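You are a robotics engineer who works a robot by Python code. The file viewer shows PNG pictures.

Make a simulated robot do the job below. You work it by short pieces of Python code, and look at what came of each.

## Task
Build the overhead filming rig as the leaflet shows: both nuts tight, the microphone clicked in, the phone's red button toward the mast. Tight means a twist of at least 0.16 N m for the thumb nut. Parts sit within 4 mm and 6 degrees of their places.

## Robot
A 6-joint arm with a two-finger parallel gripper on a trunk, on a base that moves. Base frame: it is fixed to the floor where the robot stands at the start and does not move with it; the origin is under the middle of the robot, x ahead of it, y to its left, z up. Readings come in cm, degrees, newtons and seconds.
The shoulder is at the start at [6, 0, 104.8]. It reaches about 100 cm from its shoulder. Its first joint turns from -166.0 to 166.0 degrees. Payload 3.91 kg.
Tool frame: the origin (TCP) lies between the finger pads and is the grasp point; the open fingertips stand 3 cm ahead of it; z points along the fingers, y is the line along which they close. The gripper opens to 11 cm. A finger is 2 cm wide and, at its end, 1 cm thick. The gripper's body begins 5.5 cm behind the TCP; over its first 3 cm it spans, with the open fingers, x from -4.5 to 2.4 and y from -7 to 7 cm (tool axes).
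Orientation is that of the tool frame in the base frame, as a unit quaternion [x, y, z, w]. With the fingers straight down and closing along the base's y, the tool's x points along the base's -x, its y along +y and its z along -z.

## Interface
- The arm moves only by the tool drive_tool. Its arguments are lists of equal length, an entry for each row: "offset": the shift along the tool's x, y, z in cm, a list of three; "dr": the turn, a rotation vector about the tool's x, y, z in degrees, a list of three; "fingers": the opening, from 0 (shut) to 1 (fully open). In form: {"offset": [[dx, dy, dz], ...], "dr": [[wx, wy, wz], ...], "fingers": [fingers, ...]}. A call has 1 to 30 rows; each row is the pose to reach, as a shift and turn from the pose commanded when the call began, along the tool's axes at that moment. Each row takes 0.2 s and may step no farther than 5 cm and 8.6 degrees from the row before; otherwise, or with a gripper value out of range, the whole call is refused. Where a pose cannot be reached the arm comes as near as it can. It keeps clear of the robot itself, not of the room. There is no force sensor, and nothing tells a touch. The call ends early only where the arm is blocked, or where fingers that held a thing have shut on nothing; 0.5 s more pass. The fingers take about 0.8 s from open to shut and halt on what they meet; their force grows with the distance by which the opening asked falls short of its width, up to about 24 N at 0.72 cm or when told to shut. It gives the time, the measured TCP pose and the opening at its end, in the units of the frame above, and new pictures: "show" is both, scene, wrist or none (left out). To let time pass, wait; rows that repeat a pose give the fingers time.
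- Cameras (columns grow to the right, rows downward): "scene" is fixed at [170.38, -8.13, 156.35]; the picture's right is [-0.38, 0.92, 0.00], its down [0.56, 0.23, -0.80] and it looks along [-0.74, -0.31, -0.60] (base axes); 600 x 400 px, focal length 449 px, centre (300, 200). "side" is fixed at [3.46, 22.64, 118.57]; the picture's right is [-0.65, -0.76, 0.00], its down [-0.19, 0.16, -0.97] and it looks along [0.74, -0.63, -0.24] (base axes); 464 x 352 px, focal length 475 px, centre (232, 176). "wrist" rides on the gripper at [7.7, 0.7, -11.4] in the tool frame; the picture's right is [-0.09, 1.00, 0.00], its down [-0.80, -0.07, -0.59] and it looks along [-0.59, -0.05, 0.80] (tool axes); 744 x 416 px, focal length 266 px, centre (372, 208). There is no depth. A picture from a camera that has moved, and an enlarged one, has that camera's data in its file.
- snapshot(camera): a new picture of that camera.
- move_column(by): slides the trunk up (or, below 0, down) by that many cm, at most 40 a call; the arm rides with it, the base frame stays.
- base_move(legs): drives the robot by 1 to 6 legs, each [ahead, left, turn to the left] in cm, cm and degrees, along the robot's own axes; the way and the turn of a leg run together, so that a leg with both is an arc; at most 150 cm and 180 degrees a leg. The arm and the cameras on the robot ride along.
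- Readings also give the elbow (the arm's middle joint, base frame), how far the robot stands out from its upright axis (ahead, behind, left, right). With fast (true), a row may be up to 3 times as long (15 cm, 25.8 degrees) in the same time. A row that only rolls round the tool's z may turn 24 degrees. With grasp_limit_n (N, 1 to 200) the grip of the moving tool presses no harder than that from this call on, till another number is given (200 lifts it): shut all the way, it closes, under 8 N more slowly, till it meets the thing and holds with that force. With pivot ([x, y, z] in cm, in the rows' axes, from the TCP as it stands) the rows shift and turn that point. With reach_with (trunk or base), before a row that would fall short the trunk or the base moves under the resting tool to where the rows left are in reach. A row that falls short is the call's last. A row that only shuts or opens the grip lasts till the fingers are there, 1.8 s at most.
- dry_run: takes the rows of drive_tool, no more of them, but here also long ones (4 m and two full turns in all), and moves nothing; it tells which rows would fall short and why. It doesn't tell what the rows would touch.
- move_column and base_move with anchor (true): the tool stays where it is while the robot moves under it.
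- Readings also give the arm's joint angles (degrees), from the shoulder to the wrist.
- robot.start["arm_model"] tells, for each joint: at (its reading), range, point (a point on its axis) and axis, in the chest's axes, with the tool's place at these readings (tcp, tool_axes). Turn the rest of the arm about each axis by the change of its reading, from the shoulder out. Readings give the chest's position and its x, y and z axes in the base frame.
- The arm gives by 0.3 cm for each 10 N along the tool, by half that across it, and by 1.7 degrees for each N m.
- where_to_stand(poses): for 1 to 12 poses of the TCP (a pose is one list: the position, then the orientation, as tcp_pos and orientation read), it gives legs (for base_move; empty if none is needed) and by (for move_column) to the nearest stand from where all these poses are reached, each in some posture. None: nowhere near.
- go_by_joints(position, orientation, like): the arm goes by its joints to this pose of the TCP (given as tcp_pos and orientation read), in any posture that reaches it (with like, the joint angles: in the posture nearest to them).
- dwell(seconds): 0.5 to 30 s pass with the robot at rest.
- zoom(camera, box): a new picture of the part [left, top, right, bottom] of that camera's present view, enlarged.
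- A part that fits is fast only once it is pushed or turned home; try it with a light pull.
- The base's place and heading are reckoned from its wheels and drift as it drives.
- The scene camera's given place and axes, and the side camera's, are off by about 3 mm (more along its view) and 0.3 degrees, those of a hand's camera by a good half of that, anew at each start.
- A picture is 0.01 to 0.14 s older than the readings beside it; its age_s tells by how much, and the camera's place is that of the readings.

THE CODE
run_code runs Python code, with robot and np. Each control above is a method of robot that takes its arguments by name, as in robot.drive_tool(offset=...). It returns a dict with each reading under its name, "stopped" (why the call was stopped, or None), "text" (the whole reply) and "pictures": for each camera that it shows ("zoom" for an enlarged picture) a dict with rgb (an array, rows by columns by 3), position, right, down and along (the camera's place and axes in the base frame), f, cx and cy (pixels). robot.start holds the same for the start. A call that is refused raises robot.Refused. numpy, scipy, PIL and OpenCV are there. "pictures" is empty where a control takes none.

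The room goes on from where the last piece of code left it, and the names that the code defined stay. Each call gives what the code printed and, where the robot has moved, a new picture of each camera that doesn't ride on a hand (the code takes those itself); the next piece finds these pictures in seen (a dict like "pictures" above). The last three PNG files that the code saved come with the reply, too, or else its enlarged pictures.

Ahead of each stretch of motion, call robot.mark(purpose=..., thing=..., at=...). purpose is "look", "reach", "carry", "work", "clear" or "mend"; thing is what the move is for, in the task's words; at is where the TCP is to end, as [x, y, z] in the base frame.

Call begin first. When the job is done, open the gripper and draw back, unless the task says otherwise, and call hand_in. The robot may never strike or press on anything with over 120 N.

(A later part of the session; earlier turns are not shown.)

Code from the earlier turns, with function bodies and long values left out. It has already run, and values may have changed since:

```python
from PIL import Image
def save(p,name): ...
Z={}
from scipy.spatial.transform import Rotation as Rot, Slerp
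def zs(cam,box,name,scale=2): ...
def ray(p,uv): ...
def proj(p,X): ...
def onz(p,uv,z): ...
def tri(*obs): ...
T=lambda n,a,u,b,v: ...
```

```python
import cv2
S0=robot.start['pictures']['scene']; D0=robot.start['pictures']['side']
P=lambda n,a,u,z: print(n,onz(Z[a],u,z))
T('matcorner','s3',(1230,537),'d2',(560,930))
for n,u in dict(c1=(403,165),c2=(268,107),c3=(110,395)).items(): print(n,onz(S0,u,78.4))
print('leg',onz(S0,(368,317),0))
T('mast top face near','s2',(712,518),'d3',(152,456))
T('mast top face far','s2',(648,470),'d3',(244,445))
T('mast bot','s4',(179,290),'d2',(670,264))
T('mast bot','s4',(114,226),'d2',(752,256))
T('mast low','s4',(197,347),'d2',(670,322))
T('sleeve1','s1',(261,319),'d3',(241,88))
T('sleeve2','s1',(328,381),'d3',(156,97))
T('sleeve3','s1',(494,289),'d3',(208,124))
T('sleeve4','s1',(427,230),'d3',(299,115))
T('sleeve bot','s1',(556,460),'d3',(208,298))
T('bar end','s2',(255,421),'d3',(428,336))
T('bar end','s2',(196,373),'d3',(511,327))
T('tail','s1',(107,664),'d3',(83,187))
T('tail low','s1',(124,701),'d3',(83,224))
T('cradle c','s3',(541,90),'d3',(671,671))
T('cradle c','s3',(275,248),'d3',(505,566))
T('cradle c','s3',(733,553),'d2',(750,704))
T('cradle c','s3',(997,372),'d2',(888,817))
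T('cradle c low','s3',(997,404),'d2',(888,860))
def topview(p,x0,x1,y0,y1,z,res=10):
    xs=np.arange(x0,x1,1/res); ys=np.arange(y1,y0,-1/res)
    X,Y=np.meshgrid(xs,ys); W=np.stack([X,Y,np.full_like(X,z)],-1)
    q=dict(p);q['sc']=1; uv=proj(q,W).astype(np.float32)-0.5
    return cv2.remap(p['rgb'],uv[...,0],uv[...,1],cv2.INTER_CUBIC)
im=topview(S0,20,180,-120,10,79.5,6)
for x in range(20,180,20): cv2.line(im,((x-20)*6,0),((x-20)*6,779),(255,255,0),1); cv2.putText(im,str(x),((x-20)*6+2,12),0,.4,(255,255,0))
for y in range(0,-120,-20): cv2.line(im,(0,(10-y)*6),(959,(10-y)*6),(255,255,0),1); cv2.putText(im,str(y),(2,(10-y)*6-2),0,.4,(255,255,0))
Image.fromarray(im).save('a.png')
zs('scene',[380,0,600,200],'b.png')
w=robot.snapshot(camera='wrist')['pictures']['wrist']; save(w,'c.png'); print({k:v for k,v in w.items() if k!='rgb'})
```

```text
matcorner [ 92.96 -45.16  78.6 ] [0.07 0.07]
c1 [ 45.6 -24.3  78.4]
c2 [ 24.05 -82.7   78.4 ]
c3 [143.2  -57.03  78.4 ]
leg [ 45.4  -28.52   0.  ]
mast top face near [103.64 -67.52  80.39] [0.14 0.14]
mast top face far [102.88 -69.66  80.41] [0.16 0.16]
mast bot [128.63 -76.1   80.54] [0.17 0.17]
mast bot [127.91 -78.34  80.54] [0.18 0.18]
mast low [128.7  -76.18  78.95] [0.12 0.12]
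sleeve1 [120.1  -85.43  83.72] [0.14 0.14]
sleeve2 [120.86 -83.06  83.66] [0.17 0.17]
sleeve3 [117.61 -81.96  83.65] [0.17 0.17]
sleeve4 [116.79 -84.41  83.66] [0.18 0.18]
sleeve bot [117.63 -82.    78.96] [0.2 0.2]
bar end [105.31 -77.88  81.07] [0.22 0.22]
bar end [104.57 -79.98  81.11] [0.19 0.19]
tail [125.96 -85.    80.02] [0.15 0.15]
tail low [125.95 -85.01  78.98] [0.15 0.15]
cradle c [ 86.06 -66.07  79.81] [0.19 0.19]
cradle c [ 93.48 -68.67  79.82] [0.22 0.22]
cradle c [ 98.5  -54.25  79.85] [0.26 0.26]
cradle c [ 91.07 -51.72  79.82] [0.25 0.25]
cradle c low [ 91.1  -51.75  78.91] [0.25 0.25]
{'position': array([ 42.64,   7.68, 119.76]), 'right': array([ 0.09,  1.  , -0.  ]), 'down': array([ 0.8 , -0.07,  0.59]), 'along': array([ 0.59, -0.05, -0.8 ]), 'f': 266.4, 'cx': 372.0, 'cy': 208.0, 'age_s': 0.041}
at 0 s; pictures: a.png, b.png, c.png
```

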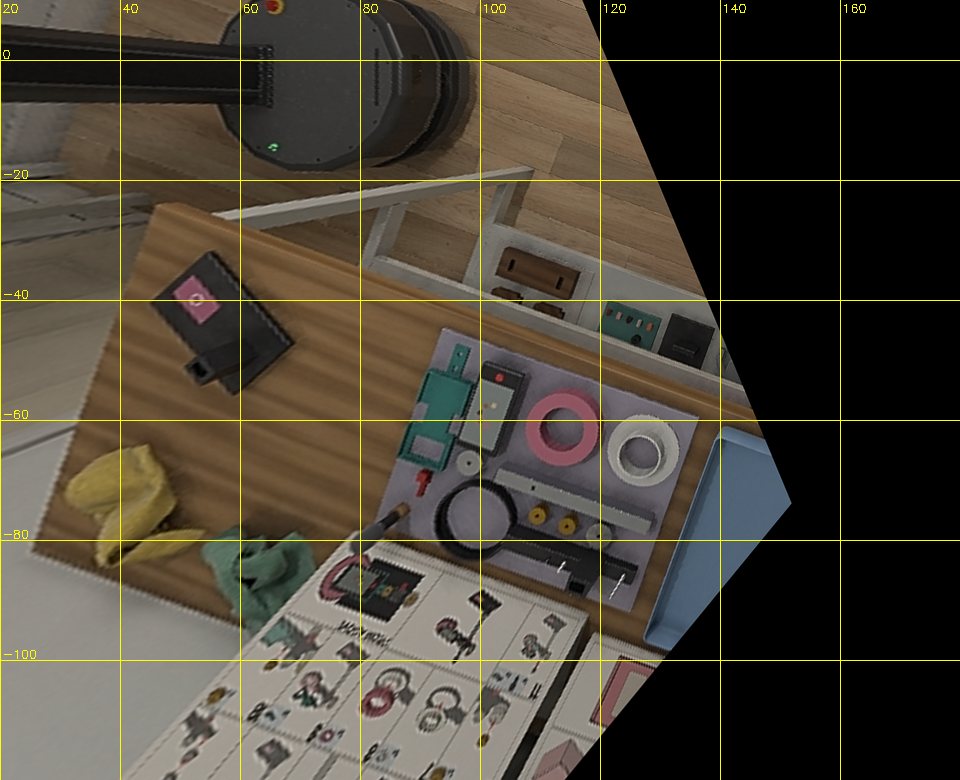

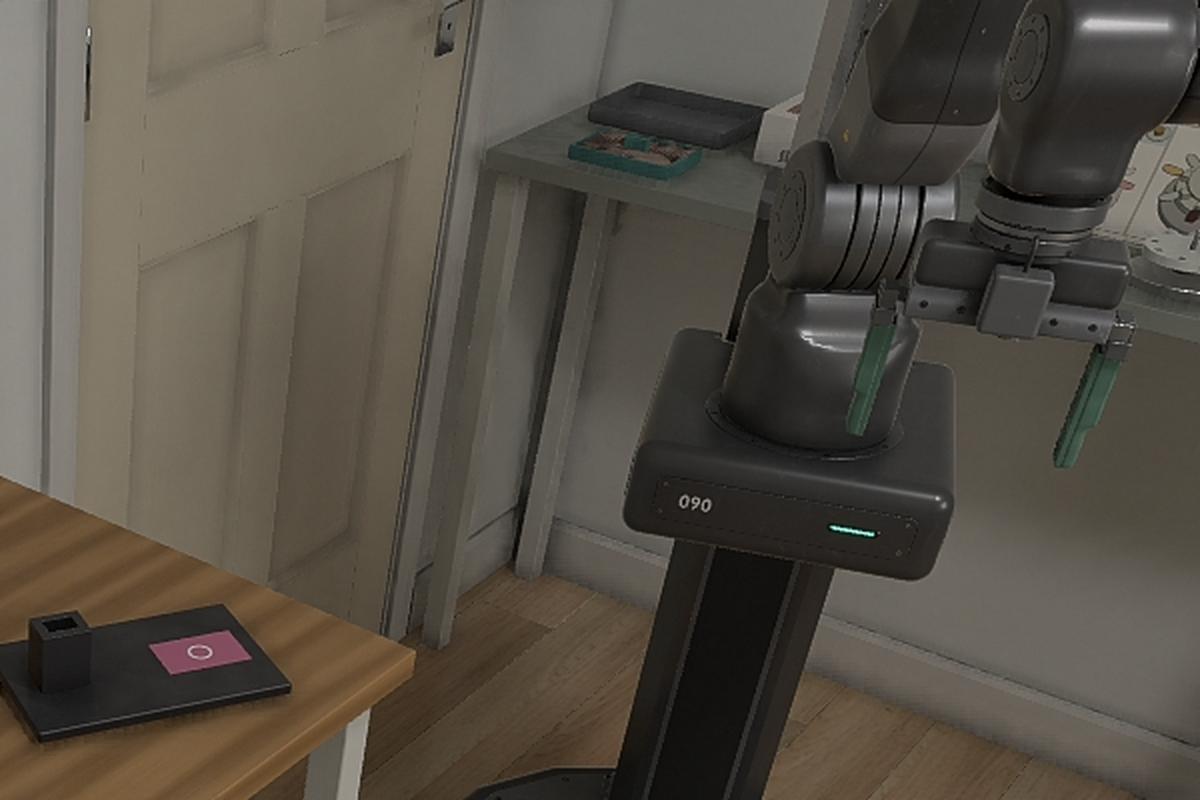

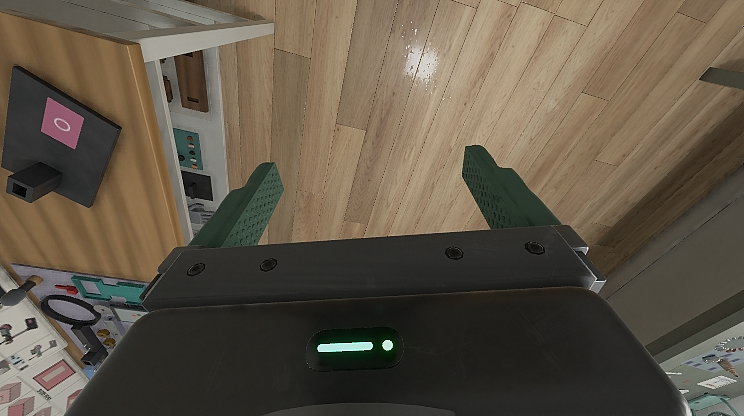

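```python
Z['f1']=zs('side',[45,95,165,186],'a.png',2.5)
Z['f2']=zs('scene',[495,62,595,129],'b.png')
Z['f3']=zs('wrist',[190,100,570,312],'c.png',2)
```

```text
at 0 s; pictures: a.png, b.png, c.png
```

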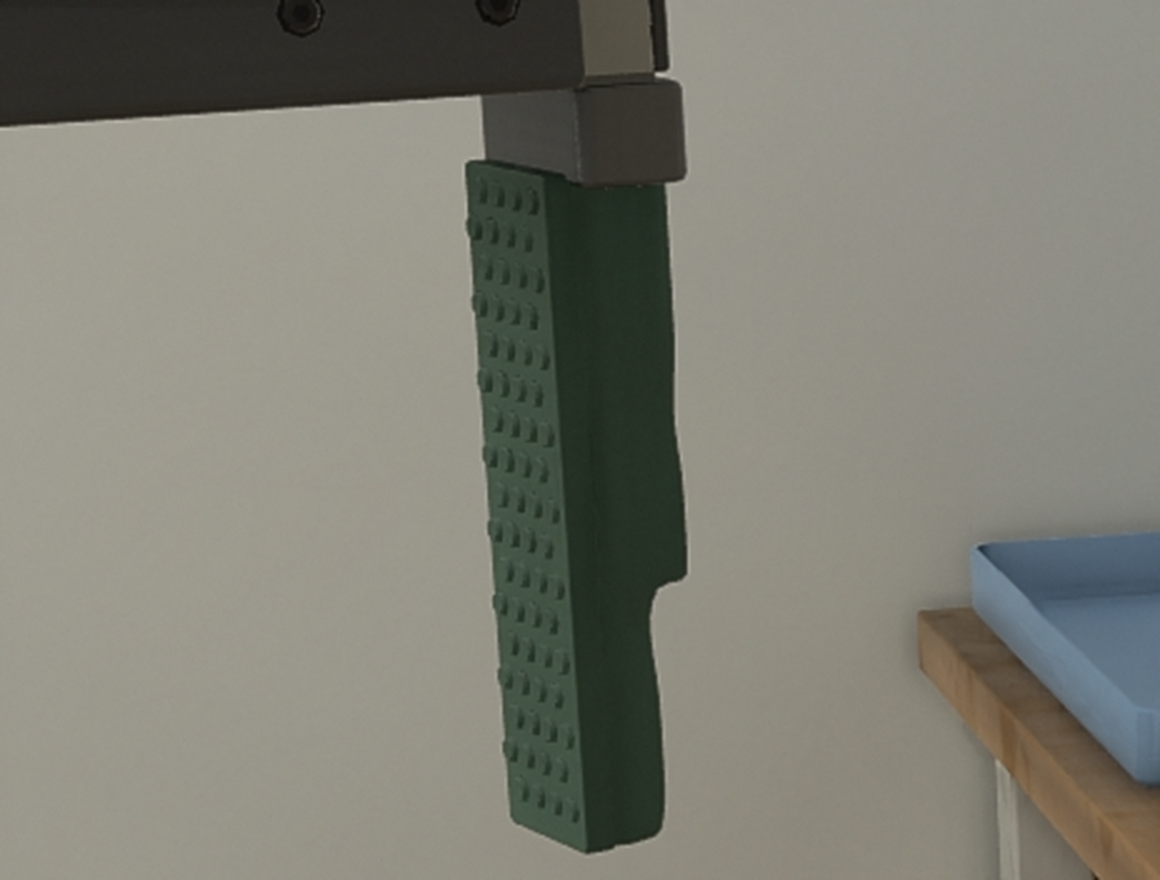

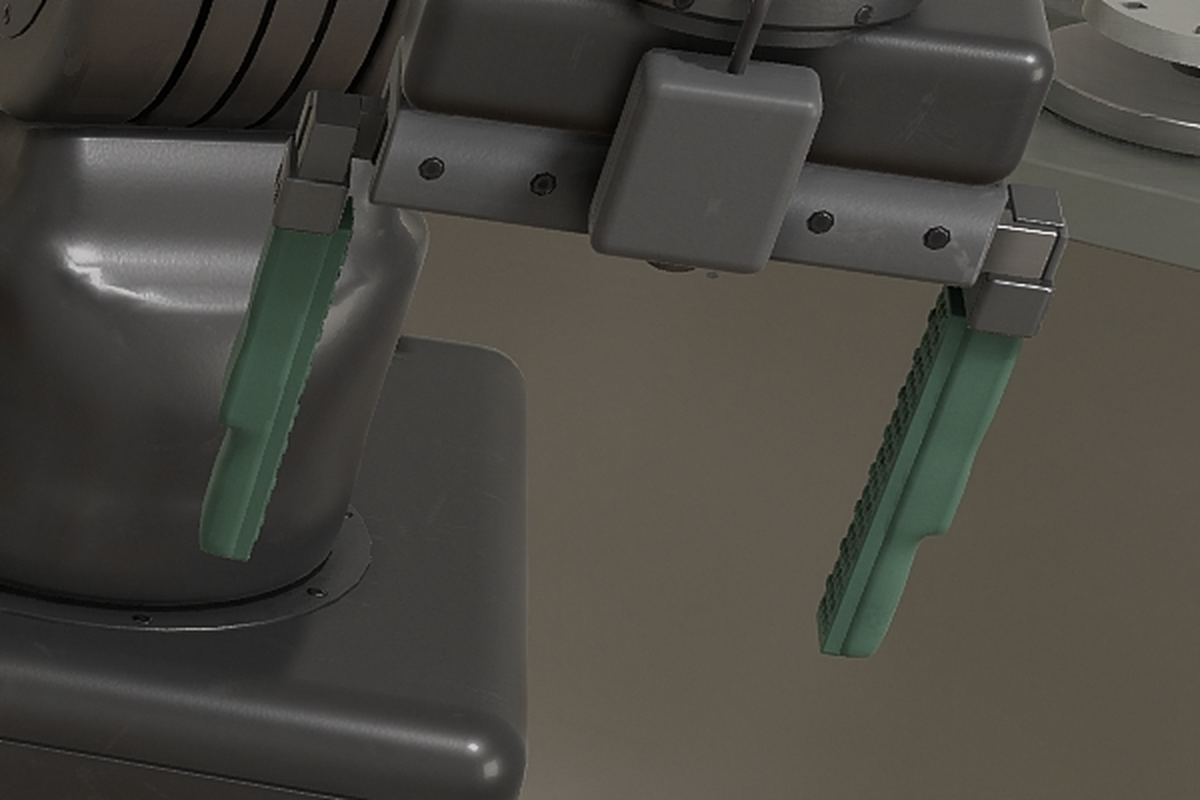

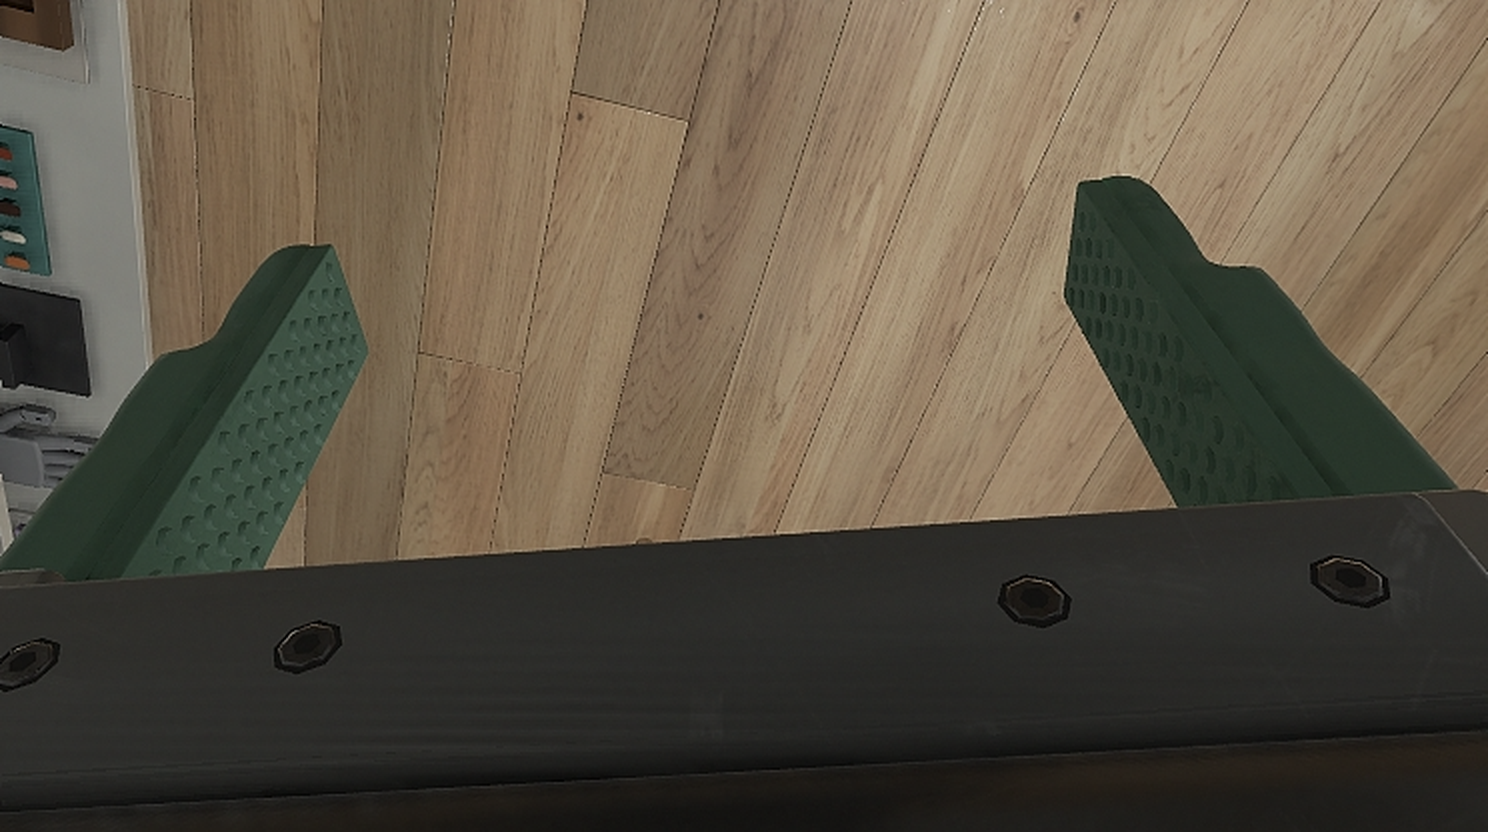

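```python
st=robot.start
print(repr(st['tcp_pos']),repr(st['orientation']),repr(st['joint angles']),repr(st['chest axes']))
print([ (k,list(Z['f3'][k])) for k in ('position','right','down','along')])
p0=np.array(st['tcp_pos']);R0=Rot.from_quat(st['orientation']).as_matrix()
tw=lambda q: p0+R0@np.array(q,float)
for q in [(1,-5.5,3),(-1,-5.5,3),(1,5.5,3),(-1,5.5,3)]:
    print(q,'side',proj(Z['f1'],tw(q)),'scene',proj(Z['f2'],tw(q)),'wrist',proj(Z['f3'],tw(q)))
X,e=tri((Z['f1'],(588,853)),(Z['f3'],(331,244)));print(R0.T@(X-p0),e)
X,e=tri((Z['f1'],(511,822)),(Z['f3'],(368,351)),(Z['f2'],(249,561)));print(R0.T@(X-p0),e)
X,e=tri((Z['f3'],(1064,297)),(Z['f2'],(822,654)));print(R0.T@(X-p0),e)
print(R0.T@(Z['f3']['position']-p0))
r=robot.snapshot(camera='wrist'); print(r.keys()); print(r['text'])
import time
```

```text
[50.4, 7.01, 108.41] [0.0, 1.0, -0.001, 0.0] [-17.4, 23.3, 0.0, 87.4, 0.0, 69.4, 17.4] [[1.0, 0.0, -0.0008], [0.0, 1.0, -0.0003], [0.0008, 0.0003, 1.0]]
[('position', [np.float64(42.64), np.float64(7.68), np.float64(119.76)]), ('right', [np.float64(0.088), np.float64(0.9961), np.float64(-0.001)]), ('down', [np.float64(0.8018), np.float64(-0.0701), np.float64(0.5934)]), ('along', [np.float64(0.591), np.float64(-0.053), np.float64(-0.8049)])]
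(1, -5.5, 3) side [581.71 866.14] scene [215.4  516.76] wrist [348.12 249.17]
(-1, -5.5, 3) side [502.72 830.96] scene [212.11 554.18] wrist [384.16 359.42]
(1, 5.5, 3) side [-496.69 1062.96] scene [770.36 604.75] wrist [1081.8   189.24]
(-1, 5.5, 3) side [-552.27 1015.94] scene [774.26 644.44] wrist [1066.46  307.57]
[ 1.18 -5.58  2.8 ] [0.07 0.07]
[-0.74 -5.27  2.89] [0.21 0.37 0.58]
[-1.01  5.98  3.18] [0.46 0.46]
[  7.76   0.65 -11.35]
dict_keys(['stopped', 'text', 'taken', 'pictures'])
taken
at 0 s; pictures: none, as the robot has not moved
```

```python
from scipy.optimize import least_squares
TH=np.radians(-19.0); U=np.array([np.cos(TH),np.sin(TH),0]); V=np.array([-np.sin(TH),np.cos(TH),0]); EZ=np.array([0,0,1.])
uv=lambda X: np.array([X@U,X@V,X[2]])
fromuv=lambda u,v,z: u*U+v*V+z*EZ
def circ(p,pts,z):
    Q=np.array([onz(p,q,z)[:2] for q in pts]); A=np.c_[2*Q,np.ones(len(Q))]; s=np.linalg.lstsq(A,(Q**2).sum(1),rcond=None)[0]
    r=np.sqrt(s[2]+s[0]**2+s[1]**2); return np.array([s[0],s[1],z]),2*r,np.abs(np.linalg.norm(Q-s[:2],axis=1)-r).max()
def C(n,a,pts,z):
    c,d,e=circ(Z[a],pts,z); print(n,uv(c),'dia %.2f err %.2f'%(d,e))
C('pink out','s5',[(184,460),(570,185),(820,355),(440,641),(700,550)],80.6)
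C('pink in','s5',[(311,430),(545,267),(697,380),(465,546)],80.6)
C('white out','s4',[(381,535),(830,190),(1078,375),(630,726)],79.2)
C('collar out','s4',[(505,445),(775,243),(925,355),(660,563)],80.7)
C('collar in','s4',[(524,440),(772,256),(907,358),(660,548)],80.7)
C('hoop out','s2',[(178,345),(545,118),(775,265),(410,487)],80.1)
C('hoop in','s2',[(197,345),(545,127),(756,265),(410,474)],80.1)
C('w1','s1',[(462,565),(615,462),(689,510),(540,617)],80.1)
C('w2','s2',[(779,402),(895,328),(974,380),(860,453)],80.1)
C('n1','s1',[(753,401),(855,337),(897,367),(800,433)],80.3)
C('n2','s1',[(981,268),(1070,209),(1120,240),(1030,300)],80.3)
PU=lambda n,a,u,z: print(n,uv(onz(Z[a],u,z)))
for q in [(148,518),(402,361),(851,665)]: PU('phone','s3',q,80.5)
for q in [(541,90),(275,248),(733,553),(997,372),(444,360),(549,431),(708,194),(818,261)]: PU('cradle','s3',q,79.82)
for q in [(505,342),(611,412),(654,250),(757,316),(998,620),(1076,566),(990,561),(906,507)]: PU('cradle floor','s3',q,79.22)
for q in [(272,155),(322,127),(365,157),(315,186)]: PU('pinhead','s3',q,80.5)
for q in [(712,518),(648,470),(421,650)]: PU('mast','s2',q,80.5)
for q in [(179,290),(114,226)]: PU('mast','s4',q,80.5)
for q in [(261,319),(328,381),(494,289),(427,230),(299,319),(338,356),(456,291),(416,255)]: PU('sleeve','s1',q,83.67)
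for q in [(255,421),(196,373)]: PU('bar','s2',q,81.1)
PU('stud1','s1',(155,587),80.05);PU('stud2','s1',(598,294),81.1);PU('cone','s1',(714,228),81.1)
X,e=tri((Z['s2'],(850,40)),(Z['d3'],(965,622)));print('mic holder',uv(X),e)
```

```text
pink out [127.9  -20.27  80.6 ] dia 11.89 err 0.09
pink in [127.91 -20.22  80.6 ] dia 7.28 err 0.01
white out [141.28 -20.39  79.2 ] dia 11.94 err 0.01
collar out [141.37 -20.21  80.7 ] dia 7.12 err 0.00
collar in [141.36 -20.22  80.7 ] dia 6.49 err 0.00
hoop out [118.79 -40.11  80.1 ] dia 12.87 err 0.02
hoop in [118.77 -40.15  80.1 ] dia 12.09 err 0.01
w1 [139.2  -35.39  80.1 ] dia 4.17 err 0.01
w2 [114.95 -30.91  80.1 ] dia 4.17 err 0.00
n1 [133.75 -35.36  80.3 ] dia 2.76 err 0.00
n2 [128.59 -35.3   80.3 ] dia 2.76 err 0.01
phone [118.81 -28.32  80.5 ]
phone [111.97 -28.29  80.5 ]
phone [112.07 -14.01  80.5 ]
cradle [103.02 -34.16  79.82]
cradle [110.87 -34.18  79.82]
cradle [110.91 -18.9   79.82]
cradle [103.08 -18.92  79.82]
cradle [110.88 -28.31  79.82]
cradle [110.91 -24.77  79.82]
cradle [103.06 -28.32  79.82]
cradle [103.05 -24.67  79.82]
cradle floor [109.16 -28.37  79.22]
cradle floor [109.17 -24.81  79.22]
cradle floor [104.78 -28.32  79.22]
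cradle floor [104.82 -24.84  79.22]
cradle floor [108.22 -13.74  79.22]
cradle floor [105.95 -13.69  79.22]
cradle floor [107.05 -15.16  79.22]
cradle floor [107.04 -17.73  79.22]
pinhead [109.26 -36.17  80.5 ]
pinhead [107.83 -36.14  80.5 ]
pinhead [107.89 -34.52  80.5 ]
pinhead [109.33 -34.54  80.5 ]
mast [120.11 -29.78  80.5 ]
mast [120.08 -32.04  80.5 ]
mast [126.52 -30.95  80.5 ]
mast [146.43 -29.88  80.5 ]
mast [146.48 -32.2   80.5 ]
sleeve [141.4  -41.52  83.67]
sleeve [141.37 -38.91  83.67]
sleeve [137.96 -38.91  83.67]
sleeve [137.98 -41.49  83.67]
sleeve [140.91 -40.96  83.67]
sleeve [140.91 -39.42  83.67]
sleeve [138.48 -39.41  83.67]
sleeve [138.49 -40.97  83.67]
bar [125.04 -38.98  81.1 ]
bar [125.  -41.3  81.1]
stud1 [145.26 -40.34  80.05]
stud2 [135.72 -40.26  81.1 ]
cone [133.12 -40.29  81.1 ]
mic holder [106.3  -43.39  78.81] [0.24 0.24]
at 0 s; pictures: none, as the robot has not moved
```

```python
print('other leg',onz(w,(702,77),0),uv(onz(w,(702,77),0)))
print('wall/skirting',uv(onz(w,(600,290),0)),uv(onz(w,(744,165),0)))
print('stool',uv(onz(D0,(3,284),45)),uv(onz(D0,(3,284),60)))
AM=robot.start['arm_model']; JI=[0,1,3,4,5,6]
Q0=np.array(AM['at']); RNG=np.array(AM['range'])
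def fk(q):
    R=np.eye(3);t=np.zeros(3)
    for i in JI:
        a=np.array(AM['axis'][i]);a/=np.linalg.norm(a);pt=np.array(AM['point'][i])
        Ri=Rot.from_rotvec(a*np.radians(q[i]-Q0[i])).as_matrix()
        t=t+R@(pt-Ri@pt);R=R@Ri
    return R@np.array(AM['tcp'])+t,R@np.array(AM['tool_axes']).T
def ik(p,R,q0,chest):
    cp,cR=chest;pl=cR.T@(p-cp);Rl=cR.T@R
    def res(x):
        q=np.zeros(7);q[JI]=x;a,B=fk(q)
        return np.r_[a-pl,30*Rot.from_matrix(B@Rl.T).as_rotvec()]
    s=least_squares(res,np.array(q0)[JI]);q=np.zeros(7);q[JI]=s.x
    return q,np.abs(s.fun).max()
Rz=lambda d: Rot.from_euler('z',d,degrees=True).as_matrix()
def down(xang,tilt=0):
    # tool down, its x (camera side) toward base angle xang; tilt>0 swings the fingers toward +x
    x=np.array([np.cos(np.radians(xang)),np.sin(np.radians(xang)),0]);z=-EZ;y=np.cross(z,x)
    return np.c_[x,y,z]@Rot.from_euler('y',tilt,degrees=True).as_matrix()
SOCK=np.array([60.19,-49.08,84.4]);RA=131.8
XR=Rz(RA)[:,0];YR=Rz(RA)[:,1]
rig=lambda x,y,z: np.array([SOCK[0],SOCK[1],0])+x*XR+y*YR+z*EZ
def simpath(poses,q,chest,n=12):
    for (na,pa,Ra),(nb,pb,Rb) in zip(poses[:-1],poses[1:]):
        sl=Slerp([0,1],Rot.from_matrix([Ra,Rb]));Qs=[];E=0
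        for t in np.linspace(0,1,n):
            q,e=ik(pa+(pb-pa)*t,sl(t).as_matrix(),q,chest);Qs.append(q);E=max(E,e)
        Qs=np.array(Qs);print('%-10s'%nb,q.round(0),'min j6 %.0f err %.2f'%(np.abs(Qs[:,5]).min(),E),'LIMIT' if ((Qs<RNG[:,0])|(Qs>RNG[:,1])).any() else '')
    return q
ch=(fromuv(93,22,104.9),Rz(-109))
pa,Ra=fk(Q0)
poses=[('start',ch[0]+ch[1]@pa,ch[1]@Ra),('mast',fromuv(130,-31,82),down(161,-35)),('up',fromuv(125,-31,95),down(161,-35)),
('insert',rig(0,1.8,102),down(RA-90,55)),('in',rig(0,1.8,96),down(RA-90,55)),('pin',fromuv(108.5,-35.3,82),down(71)),('pin in',rig(0,-2.2,102),down(RA-90)),
('boom',fromuv(132,-40.2,82),down(-19)),('boom on',rig(7.5,0,110),down(RA-180)),('w1',fromuv(139.2,-35.4,82),down(71)),('w on',rig(-5.6,0,108),down(RA)),('w on',rig(-5.6,0,108),down(RA-90)),('w on',rig(-5.6,0,108),down(RA-180)),
('white',fromuv(141.3,-20.2,82),down(71)),('ring',rig(20.9,0,104),down(RA-90)),('cradle',fromuv(107,-26.5,82),down(71)),('cr on',rig(15,0,105),down(RA-180)),('mic',fromuv(106.3,-43.4,85),down(71)),('mic in',rig(0,0,113),down(RA-90))]
simpath(poses,Q0,ch)
zs('side',[0,0,160,120],'a.png',2)
```

```text
other leg [ 75.99 140.25   0.  ] [ 26.19 157.35   0.  ]
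wall/skirting [155.08 219.65   0.  ] [ 52.86 215.78   0.  ]
stool [158.89  41.48  45.  ] [125.66  37.61  60.  ]
mast       [-33.  59.   0.  75.  52.  38. -98.] min j6 34 err 0.00 
up         [-29.  44.   0.  79.  43.  47. -89.] min j6 38 err 0.00 
insert     [ 21.  58.   0.  52.   8. 124.  10.] min j6 47 err 0.00 LIMIT
in         [ 21.  63.   0.  54.   8. 118.   9.] min j6 118 err 0.00 LIMIT
pin        [-24.  57.   0.  82.   0.  42.  24.] min j6 42 err 0.00 LIMIT
pin in     [17. 29.  0. 92. -0. 60. 13.] min j6 41 err 0.00 
boom       [-40.  71.   0.  48.   0.  62. 130.] min j6 49 err 0.00 
boom on    [26. 26.  0. 82. -0. 73. 93.] min j6 52 err 0.00 
w1         [-47.  71.   0.  46.   0.  63.  47.] min j6 50 err 0.00 
w on       [ 11.  28.   0.  82.  -0.  70. -71.] min j6 53 err 0.00 
w on       [11. 28.  0. 82. -0. 70. 19.] min j6 70 err 0.00 
w on       [ 11.  28.   0.  82.  -0.  70. 109.] min j6 70 err 0.00 
white      [-59.  62.   0.  68.   0.  50.  59.] min j6 45 err 0.00 
ring       [ 42.  33.   0.  81.  -0.  66. -13.] min j6 36 err 0.00 
cradle     [-27.  51.   0.  98.   0.  31.  27.] min j6 31 err 0.00 
cr on      [35. 30.  0. 84. -0. 66. 84.] min j6 31 err 0.00 
mic        [-19.  60.   0.  67.  -0.  54.  19.] min j6 50 err 0.00 
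mic in     [17. 24.  0. 79. -0. 77. 12.] min j6 54 err 0.00
at 0 s; pictures: a.png
```

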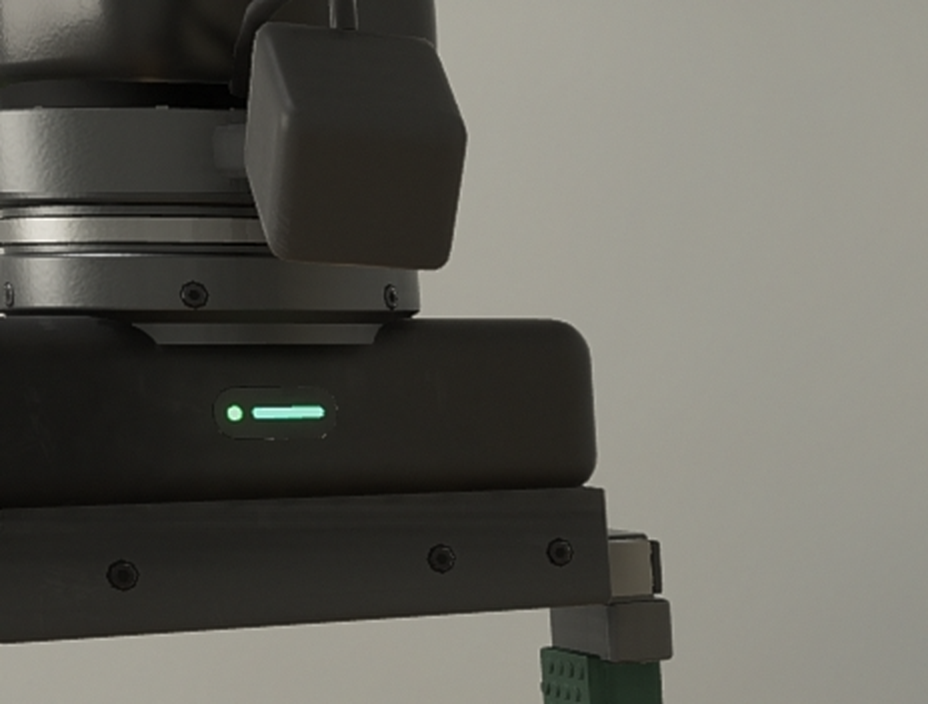

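```python
for (u_,v_,h_) in [(90,22,104.9),(90,22,110),(87,22,108)]:
    ch=(fromuv(u_,v_,h_),Rz(-109));print(u_,v_,h_)
    poses2=[('start',ch[0]+ch[1]@pa,ch[1]@Ra),('mast',fromuv(129,-31,82),down(161,-45)),('up',fromuv(125,-31,95),down(161,-45)),
    ('insert',rig(0,2.1,102.5),down(RA-90,45)),('in',rig(0,2.1,96),down(RA-90,45)),('out',rig(0,6,100),down(RA-90,45))]+[poses[i] for i in (5,7,9,15)]
    simpath(poses2,Q0,ch,6)
```

```text
90 22 104.9
mast       [ -30.   62.    0.   73.   68.   41. -112.] min j6 33 err 0.00 
up         [ -27.   46.    0.   78.   57.   48. -100.] min j6 41 err 0.00 
insert     [ 18.  52.   0.  59.   9. 113.  12.] min j6 48 err 0.00 
in         [ 18.  57.   0.  61.   8. 106.  11.] min j6 106 err 0.00 
out        [ 18.  59.   0.  50.   8. 116.  11.] min j6 106 err 0.00 LIMIT
pin        [-27.  57.   0.  80.   0.  43.  27.] min j6 43 err 0.00 LIMIT
boom       [-42.  73.   0.  43.   0.  65. 132.] min j6 43 err 0.00 
w1         [-49.  74.   0.  40.   0.  66.  49.] min j6 65 err 0.00 
cradle     [-30.  51.   0.  96.   0.  32.  30.] min j6 32 err 0.00 
90 22 110
mast       [ -30.   68.    0.   71.   72.   40. -118.] min j6 30 err 0.00 
up         [ -27.   51.    0.   78.   62.   46. -107.] min j6 40 err 0.00 
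insert     [ 18.  56.   0.  61.   8. 108.  11.] min j6 46 err 0.00 
in         [ 18.  61.   0.  62.   8. 101.  10.] min j6 101 err 0.00 
out        [ 18.  62.   0.  52.   8. 110.  10.] min j6 101 err 0.00 
pin        [-27.  63.   0.  79.   0.  38.  27.] min j6 38 err 0.00 
boom       [-42.  77.   0.  42.   0.  61. 132.] min j6 38 err 0.00 
w1         [-49.  79.   0.  38.   0.  63.  49.] min j6 61 err 0.00 
cradle     [-30.  58.   0.  95.   0.  26.  30.] min j6 26 err 0.00 
87 22 108
mast       [ -33.   66.    0.   70.   70.   39. -112.] min j6 31 err 0.00 
up         [ -30.   50.    0.   76.   60.   45. -101.] min j6 39 err 0.00 
insert     [ 15.  53.   0.  62.  10. 109.  13.] min j6 45 err 0.00 
in         [ 15.  58.   0.  64.  10. 102.  12.] min j6 102 err 0.00 
out        [ 16.  59.   0.  54.  10. 111.  13.] min j6 102 err 0.00 
pin        [-29.  62.   0.  77.   0.  41.  29.] min j6 41 err 0.00 
boom       [-44.  78.   0.  36.   0.  66. 134.] min j6 41 err 0.00 
w1         [-51.  80.   0.  32.   0.  68.  50.] min j6 66 err 0.00 
cradle     [-33.  56.   0.  94.   0.  30.  33.] min j6 30 err 0.00
at 0 s; pictures: none, as the robot has not moved
```

```python
def arcleg(d,turn):
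    th=np.radians(turn);M=np.array([[np.sin(th),-(1-np.cos(th))],[1-np.cos(th),np.sin(th)]])/th
    a=np.linalg.solve(M,d);return [float(a[0]),float(a[1]),turn]
A=fromuv(44,24,0)[:2];B=fromuv(90,22.5,0)[:2]
legs=[[float(A[0]),float(A[1])+0.4,0],arcleg(B-A,-109)]
print(legs)
end=fromuv(90,22.5,109.9)+Rz(-109)@pa
robot.mark(purpose='reach',thing='mast',at=[float(x) for x in end])
r=robot.base_move(legs=legs);print(r['text'])
if not r['stopped']:
    r=robot.move_column(by=5);print(r['text'])
```

```text
[[49.4164530333417, 8.76744701826871, 0], [44.773135649805475, 29.783619940595344, -109]]
time_s: 7.3
tcp_pos: [84.13, -57.96, 108.27]
orientation: [0.81, 0.587, 0.001, -0.001]
width: 11.02
joint angles: [-17.4, 23.3, 0.0, 87.3, 0.0, 69.4, 17.4]
elbow: [91.15, -26.08, 146.07]
trunk travel left (down, up): [-46.3, 7.7]
robot x, y, heading: [93.07, -8.02, -108.2]
stands out: [54.9, 28.0, 28.0, 28.0]
chest position: [93.14, -7.97, 104.83]
chest axes: [[-0.3129, -0.9498, -0.0006], [0.9498, -0.3129, -0.0003], [0.0, -0.0007, 1.0]]
cut short: leg 2
time_s: 8.6
tcp_pos: [84.11, -57.99, 113.28]
orientation: [0.81, 0.587, 0.001, -0.001]
width: 11.02
joint angles: [-17.4, 23.4, 0.0, 87.5, 0.0, 69.2, 17.4]
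elbow: [90.87, -25.92, 151.42]
trunk travel left (down, up): [-51.3, 2.7]
robot x, y, heading: [93.06, -8.01, -108.2]
stands out: [54.9, 28.0, 28.0, 28.0]
chest position: [93.1, -8.08, 109.82]
chest axes: [[-0.3126, -0.9499, -0.0008], [0.9499, -0.3126, -0.0003], [0.0, -0.0009, 1.0]]
at 9 s; pictures: scene, side
```

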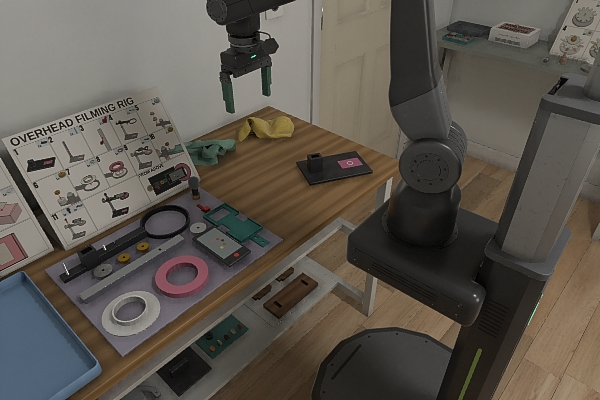

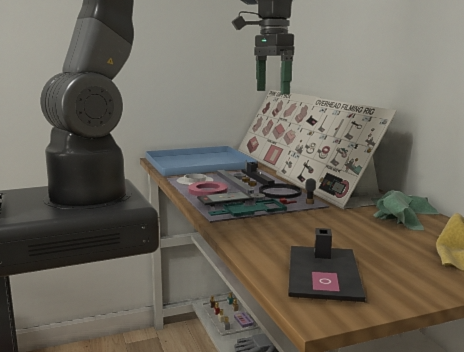

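```python
ST=r
def snap(cam,name=None,scale=2):
    p=robot.snapshot(camera=cam)['pictures'][cam];p['sc']=scale
    if name:
        im=Image.fromarray(p['rgb']);im.resize((int(im.width*scale),int(im.height*scale)),Image.LANCZOS).save(name)
    return p
Z['w1']=snap('wrist','a.png')
def zat(cam,X,name,mag=6,scale=None,ref=None):
    W,H={'scene':(600,400),'side':(464,352),'wrist':(744,416)}[cam]
    if scale is None: scale={'scene':2,'side':2.5,'wrist':2}[cam]
    if ref is None: ref={'scene':S0,'side':D0}.get(cam) or snap('wrist',None,1)
    c=proj(dict(ref,sc=1),X);w_,h_=W/mag,H/mag
    x0=min(max(c[0]-w_/2,0),W-w_);y0=min(max(c[1]-h_/2,0),H-h_)
    p=zs(cam,[x0,y0,x0+w_,y0+h_],name,scale);p['cam']=cam;return p
tp=np.array(ST['tcp_pos'])
Z['g1']=zat('scene',tp+[0,0,2],'b.png');Z['g2']=zat('side',tp+[0,0,2],'c.png')
print({k:v for k,v in Z['g1'].items() if k!='rgb'})
```

```text
{'position': array([170.38,  -8.13, 156.35]), 'right': array([-0.38,  0.92,  0.  ]), 'down': array([ 0.56,  0.23, -0.8 ]), 'along': array([-0.74, -0.31, -0.6 ]), 'f': 2693.2, 'cx': 635.2, 'cy': 900.7, 'age_s': 0.049, 'sc': 2, 'cam': 'scene'}
at 9 s; pictures: a.png, b.png, c.png
```

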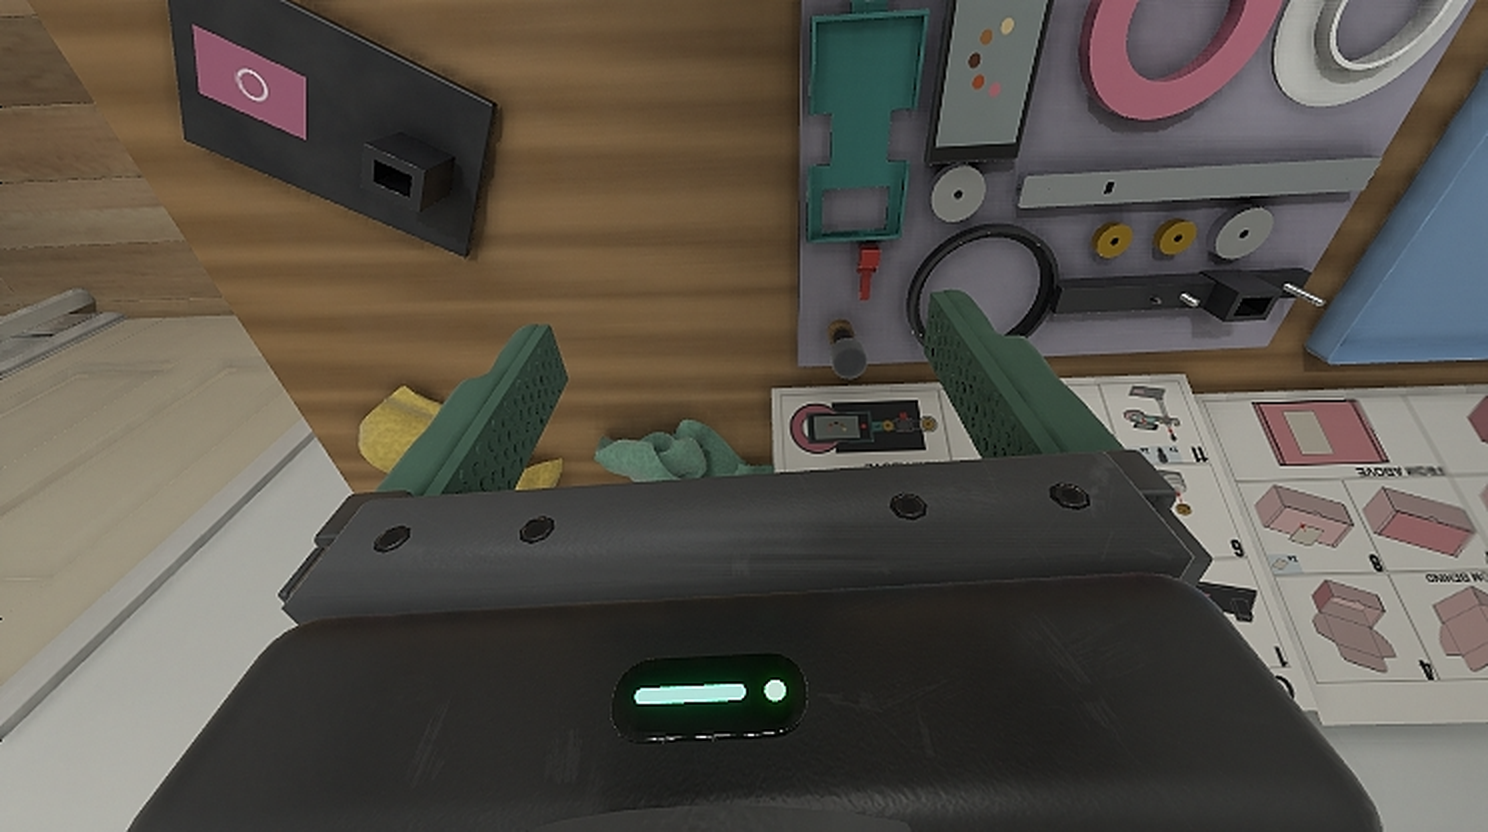

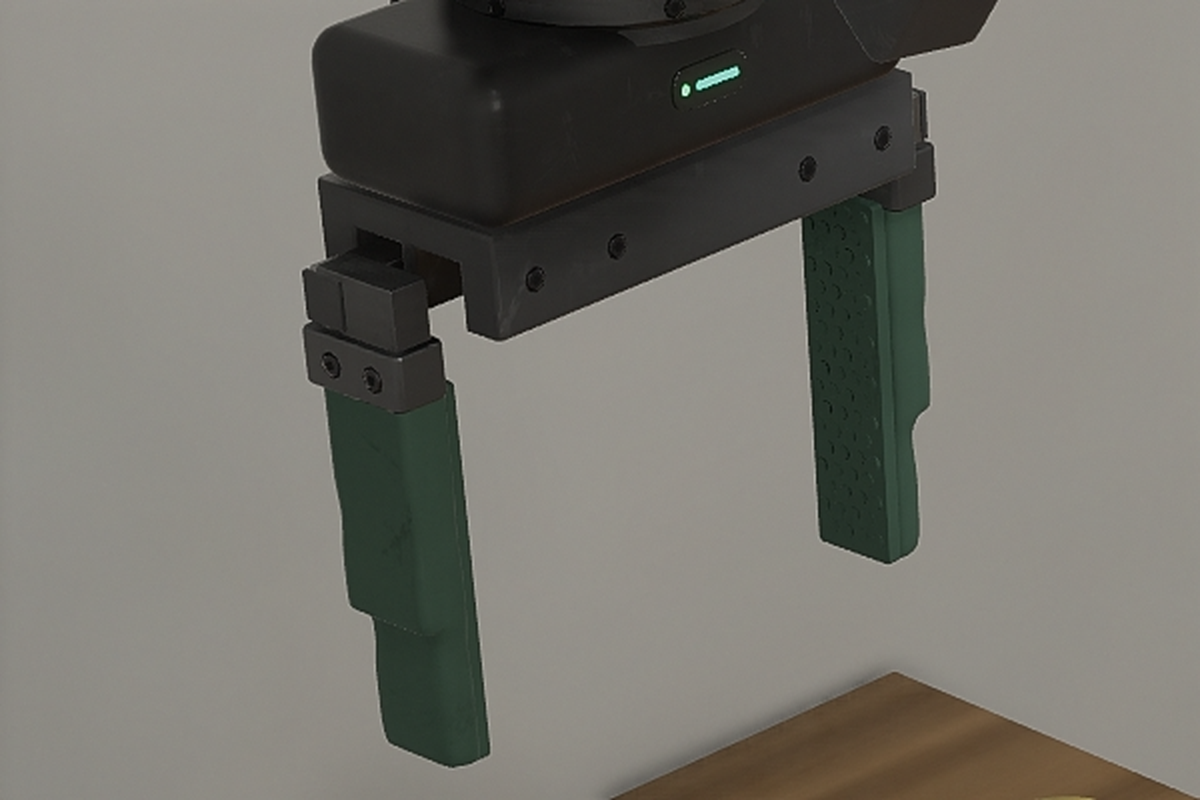

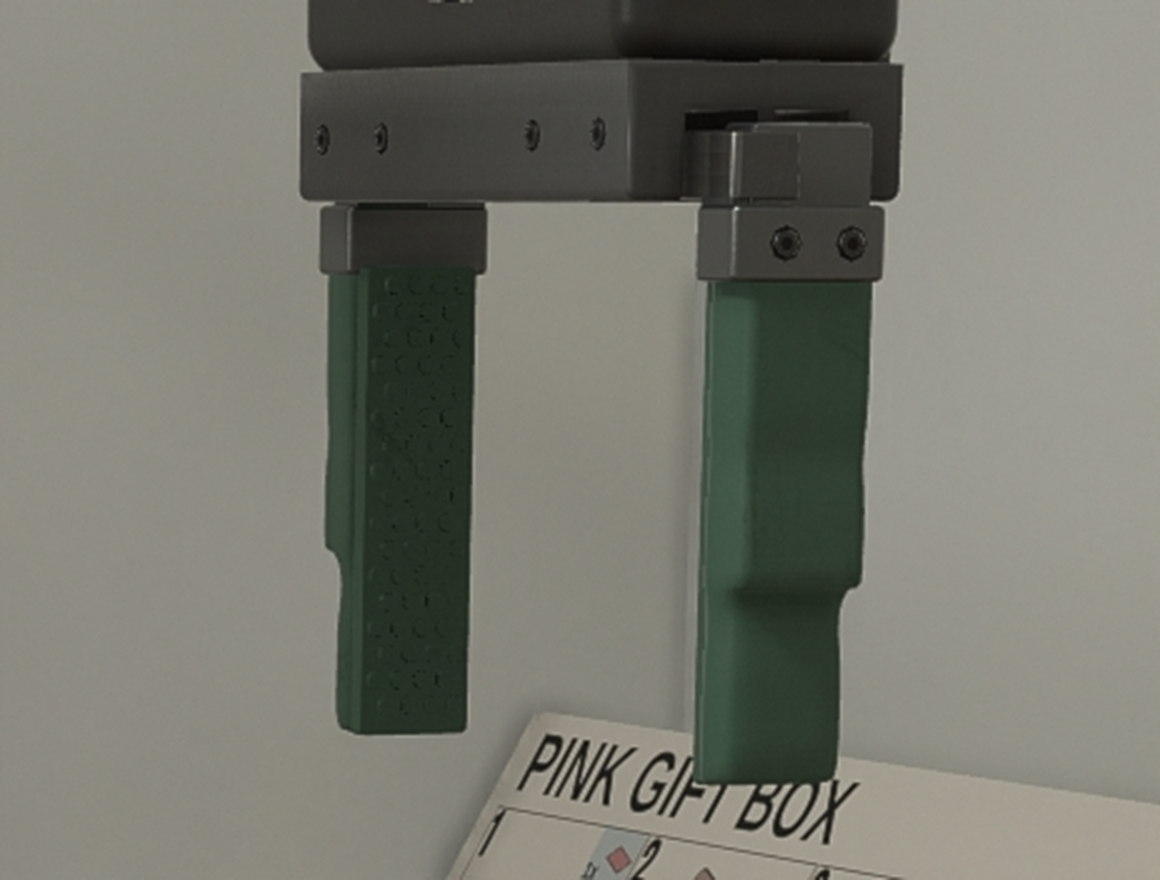

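```python
Z['w1a']=zs('wrist',[75,0,275,112],'a.png')
Z['w1b']=zs('wrist',[380,0,660,157],'b.png')
Z['w1c']=zs('wrist',[500,60,700,172],'c.png')
for k in ('w1','w1a','w1b','w1c'): print(list(Z[k]['position']),list(Z[k]['along']),Z[k]['f'],Z[k]['cx'],Z[k]['cy'])
```

```text
[np.float64(87.11), np.float64(-50.98), np.float64(124.73)] [np.float64(-0.2345), np.float64(-0.5437), np.float64(-0.8057)] 266.4 372.0 208.0
[np.float64(87.11), np.float64(-50.98), np.float64(124.73)] [np.float64(-0.2345), np.float64(-0.5437), np.float64(-0.8057)] 989.6 1103.7 772.6
[np.float64(87.11), np.float64(-50.98), np.float64(124.73)] [np.float64(-0.2345), np.float64(-0.5437), np.float64(-0.8057)] 705.9 -20.2 551.1
[np.float64(87.11), np.float64(-50.98), np.float64(124.73)] [np.float64(-0.2345), np.float64(-0.5437), np.float64(-0.8057)] 989.6 -474.9 549.7
at 9 s; pictures: a.png, b.png, c.png
```

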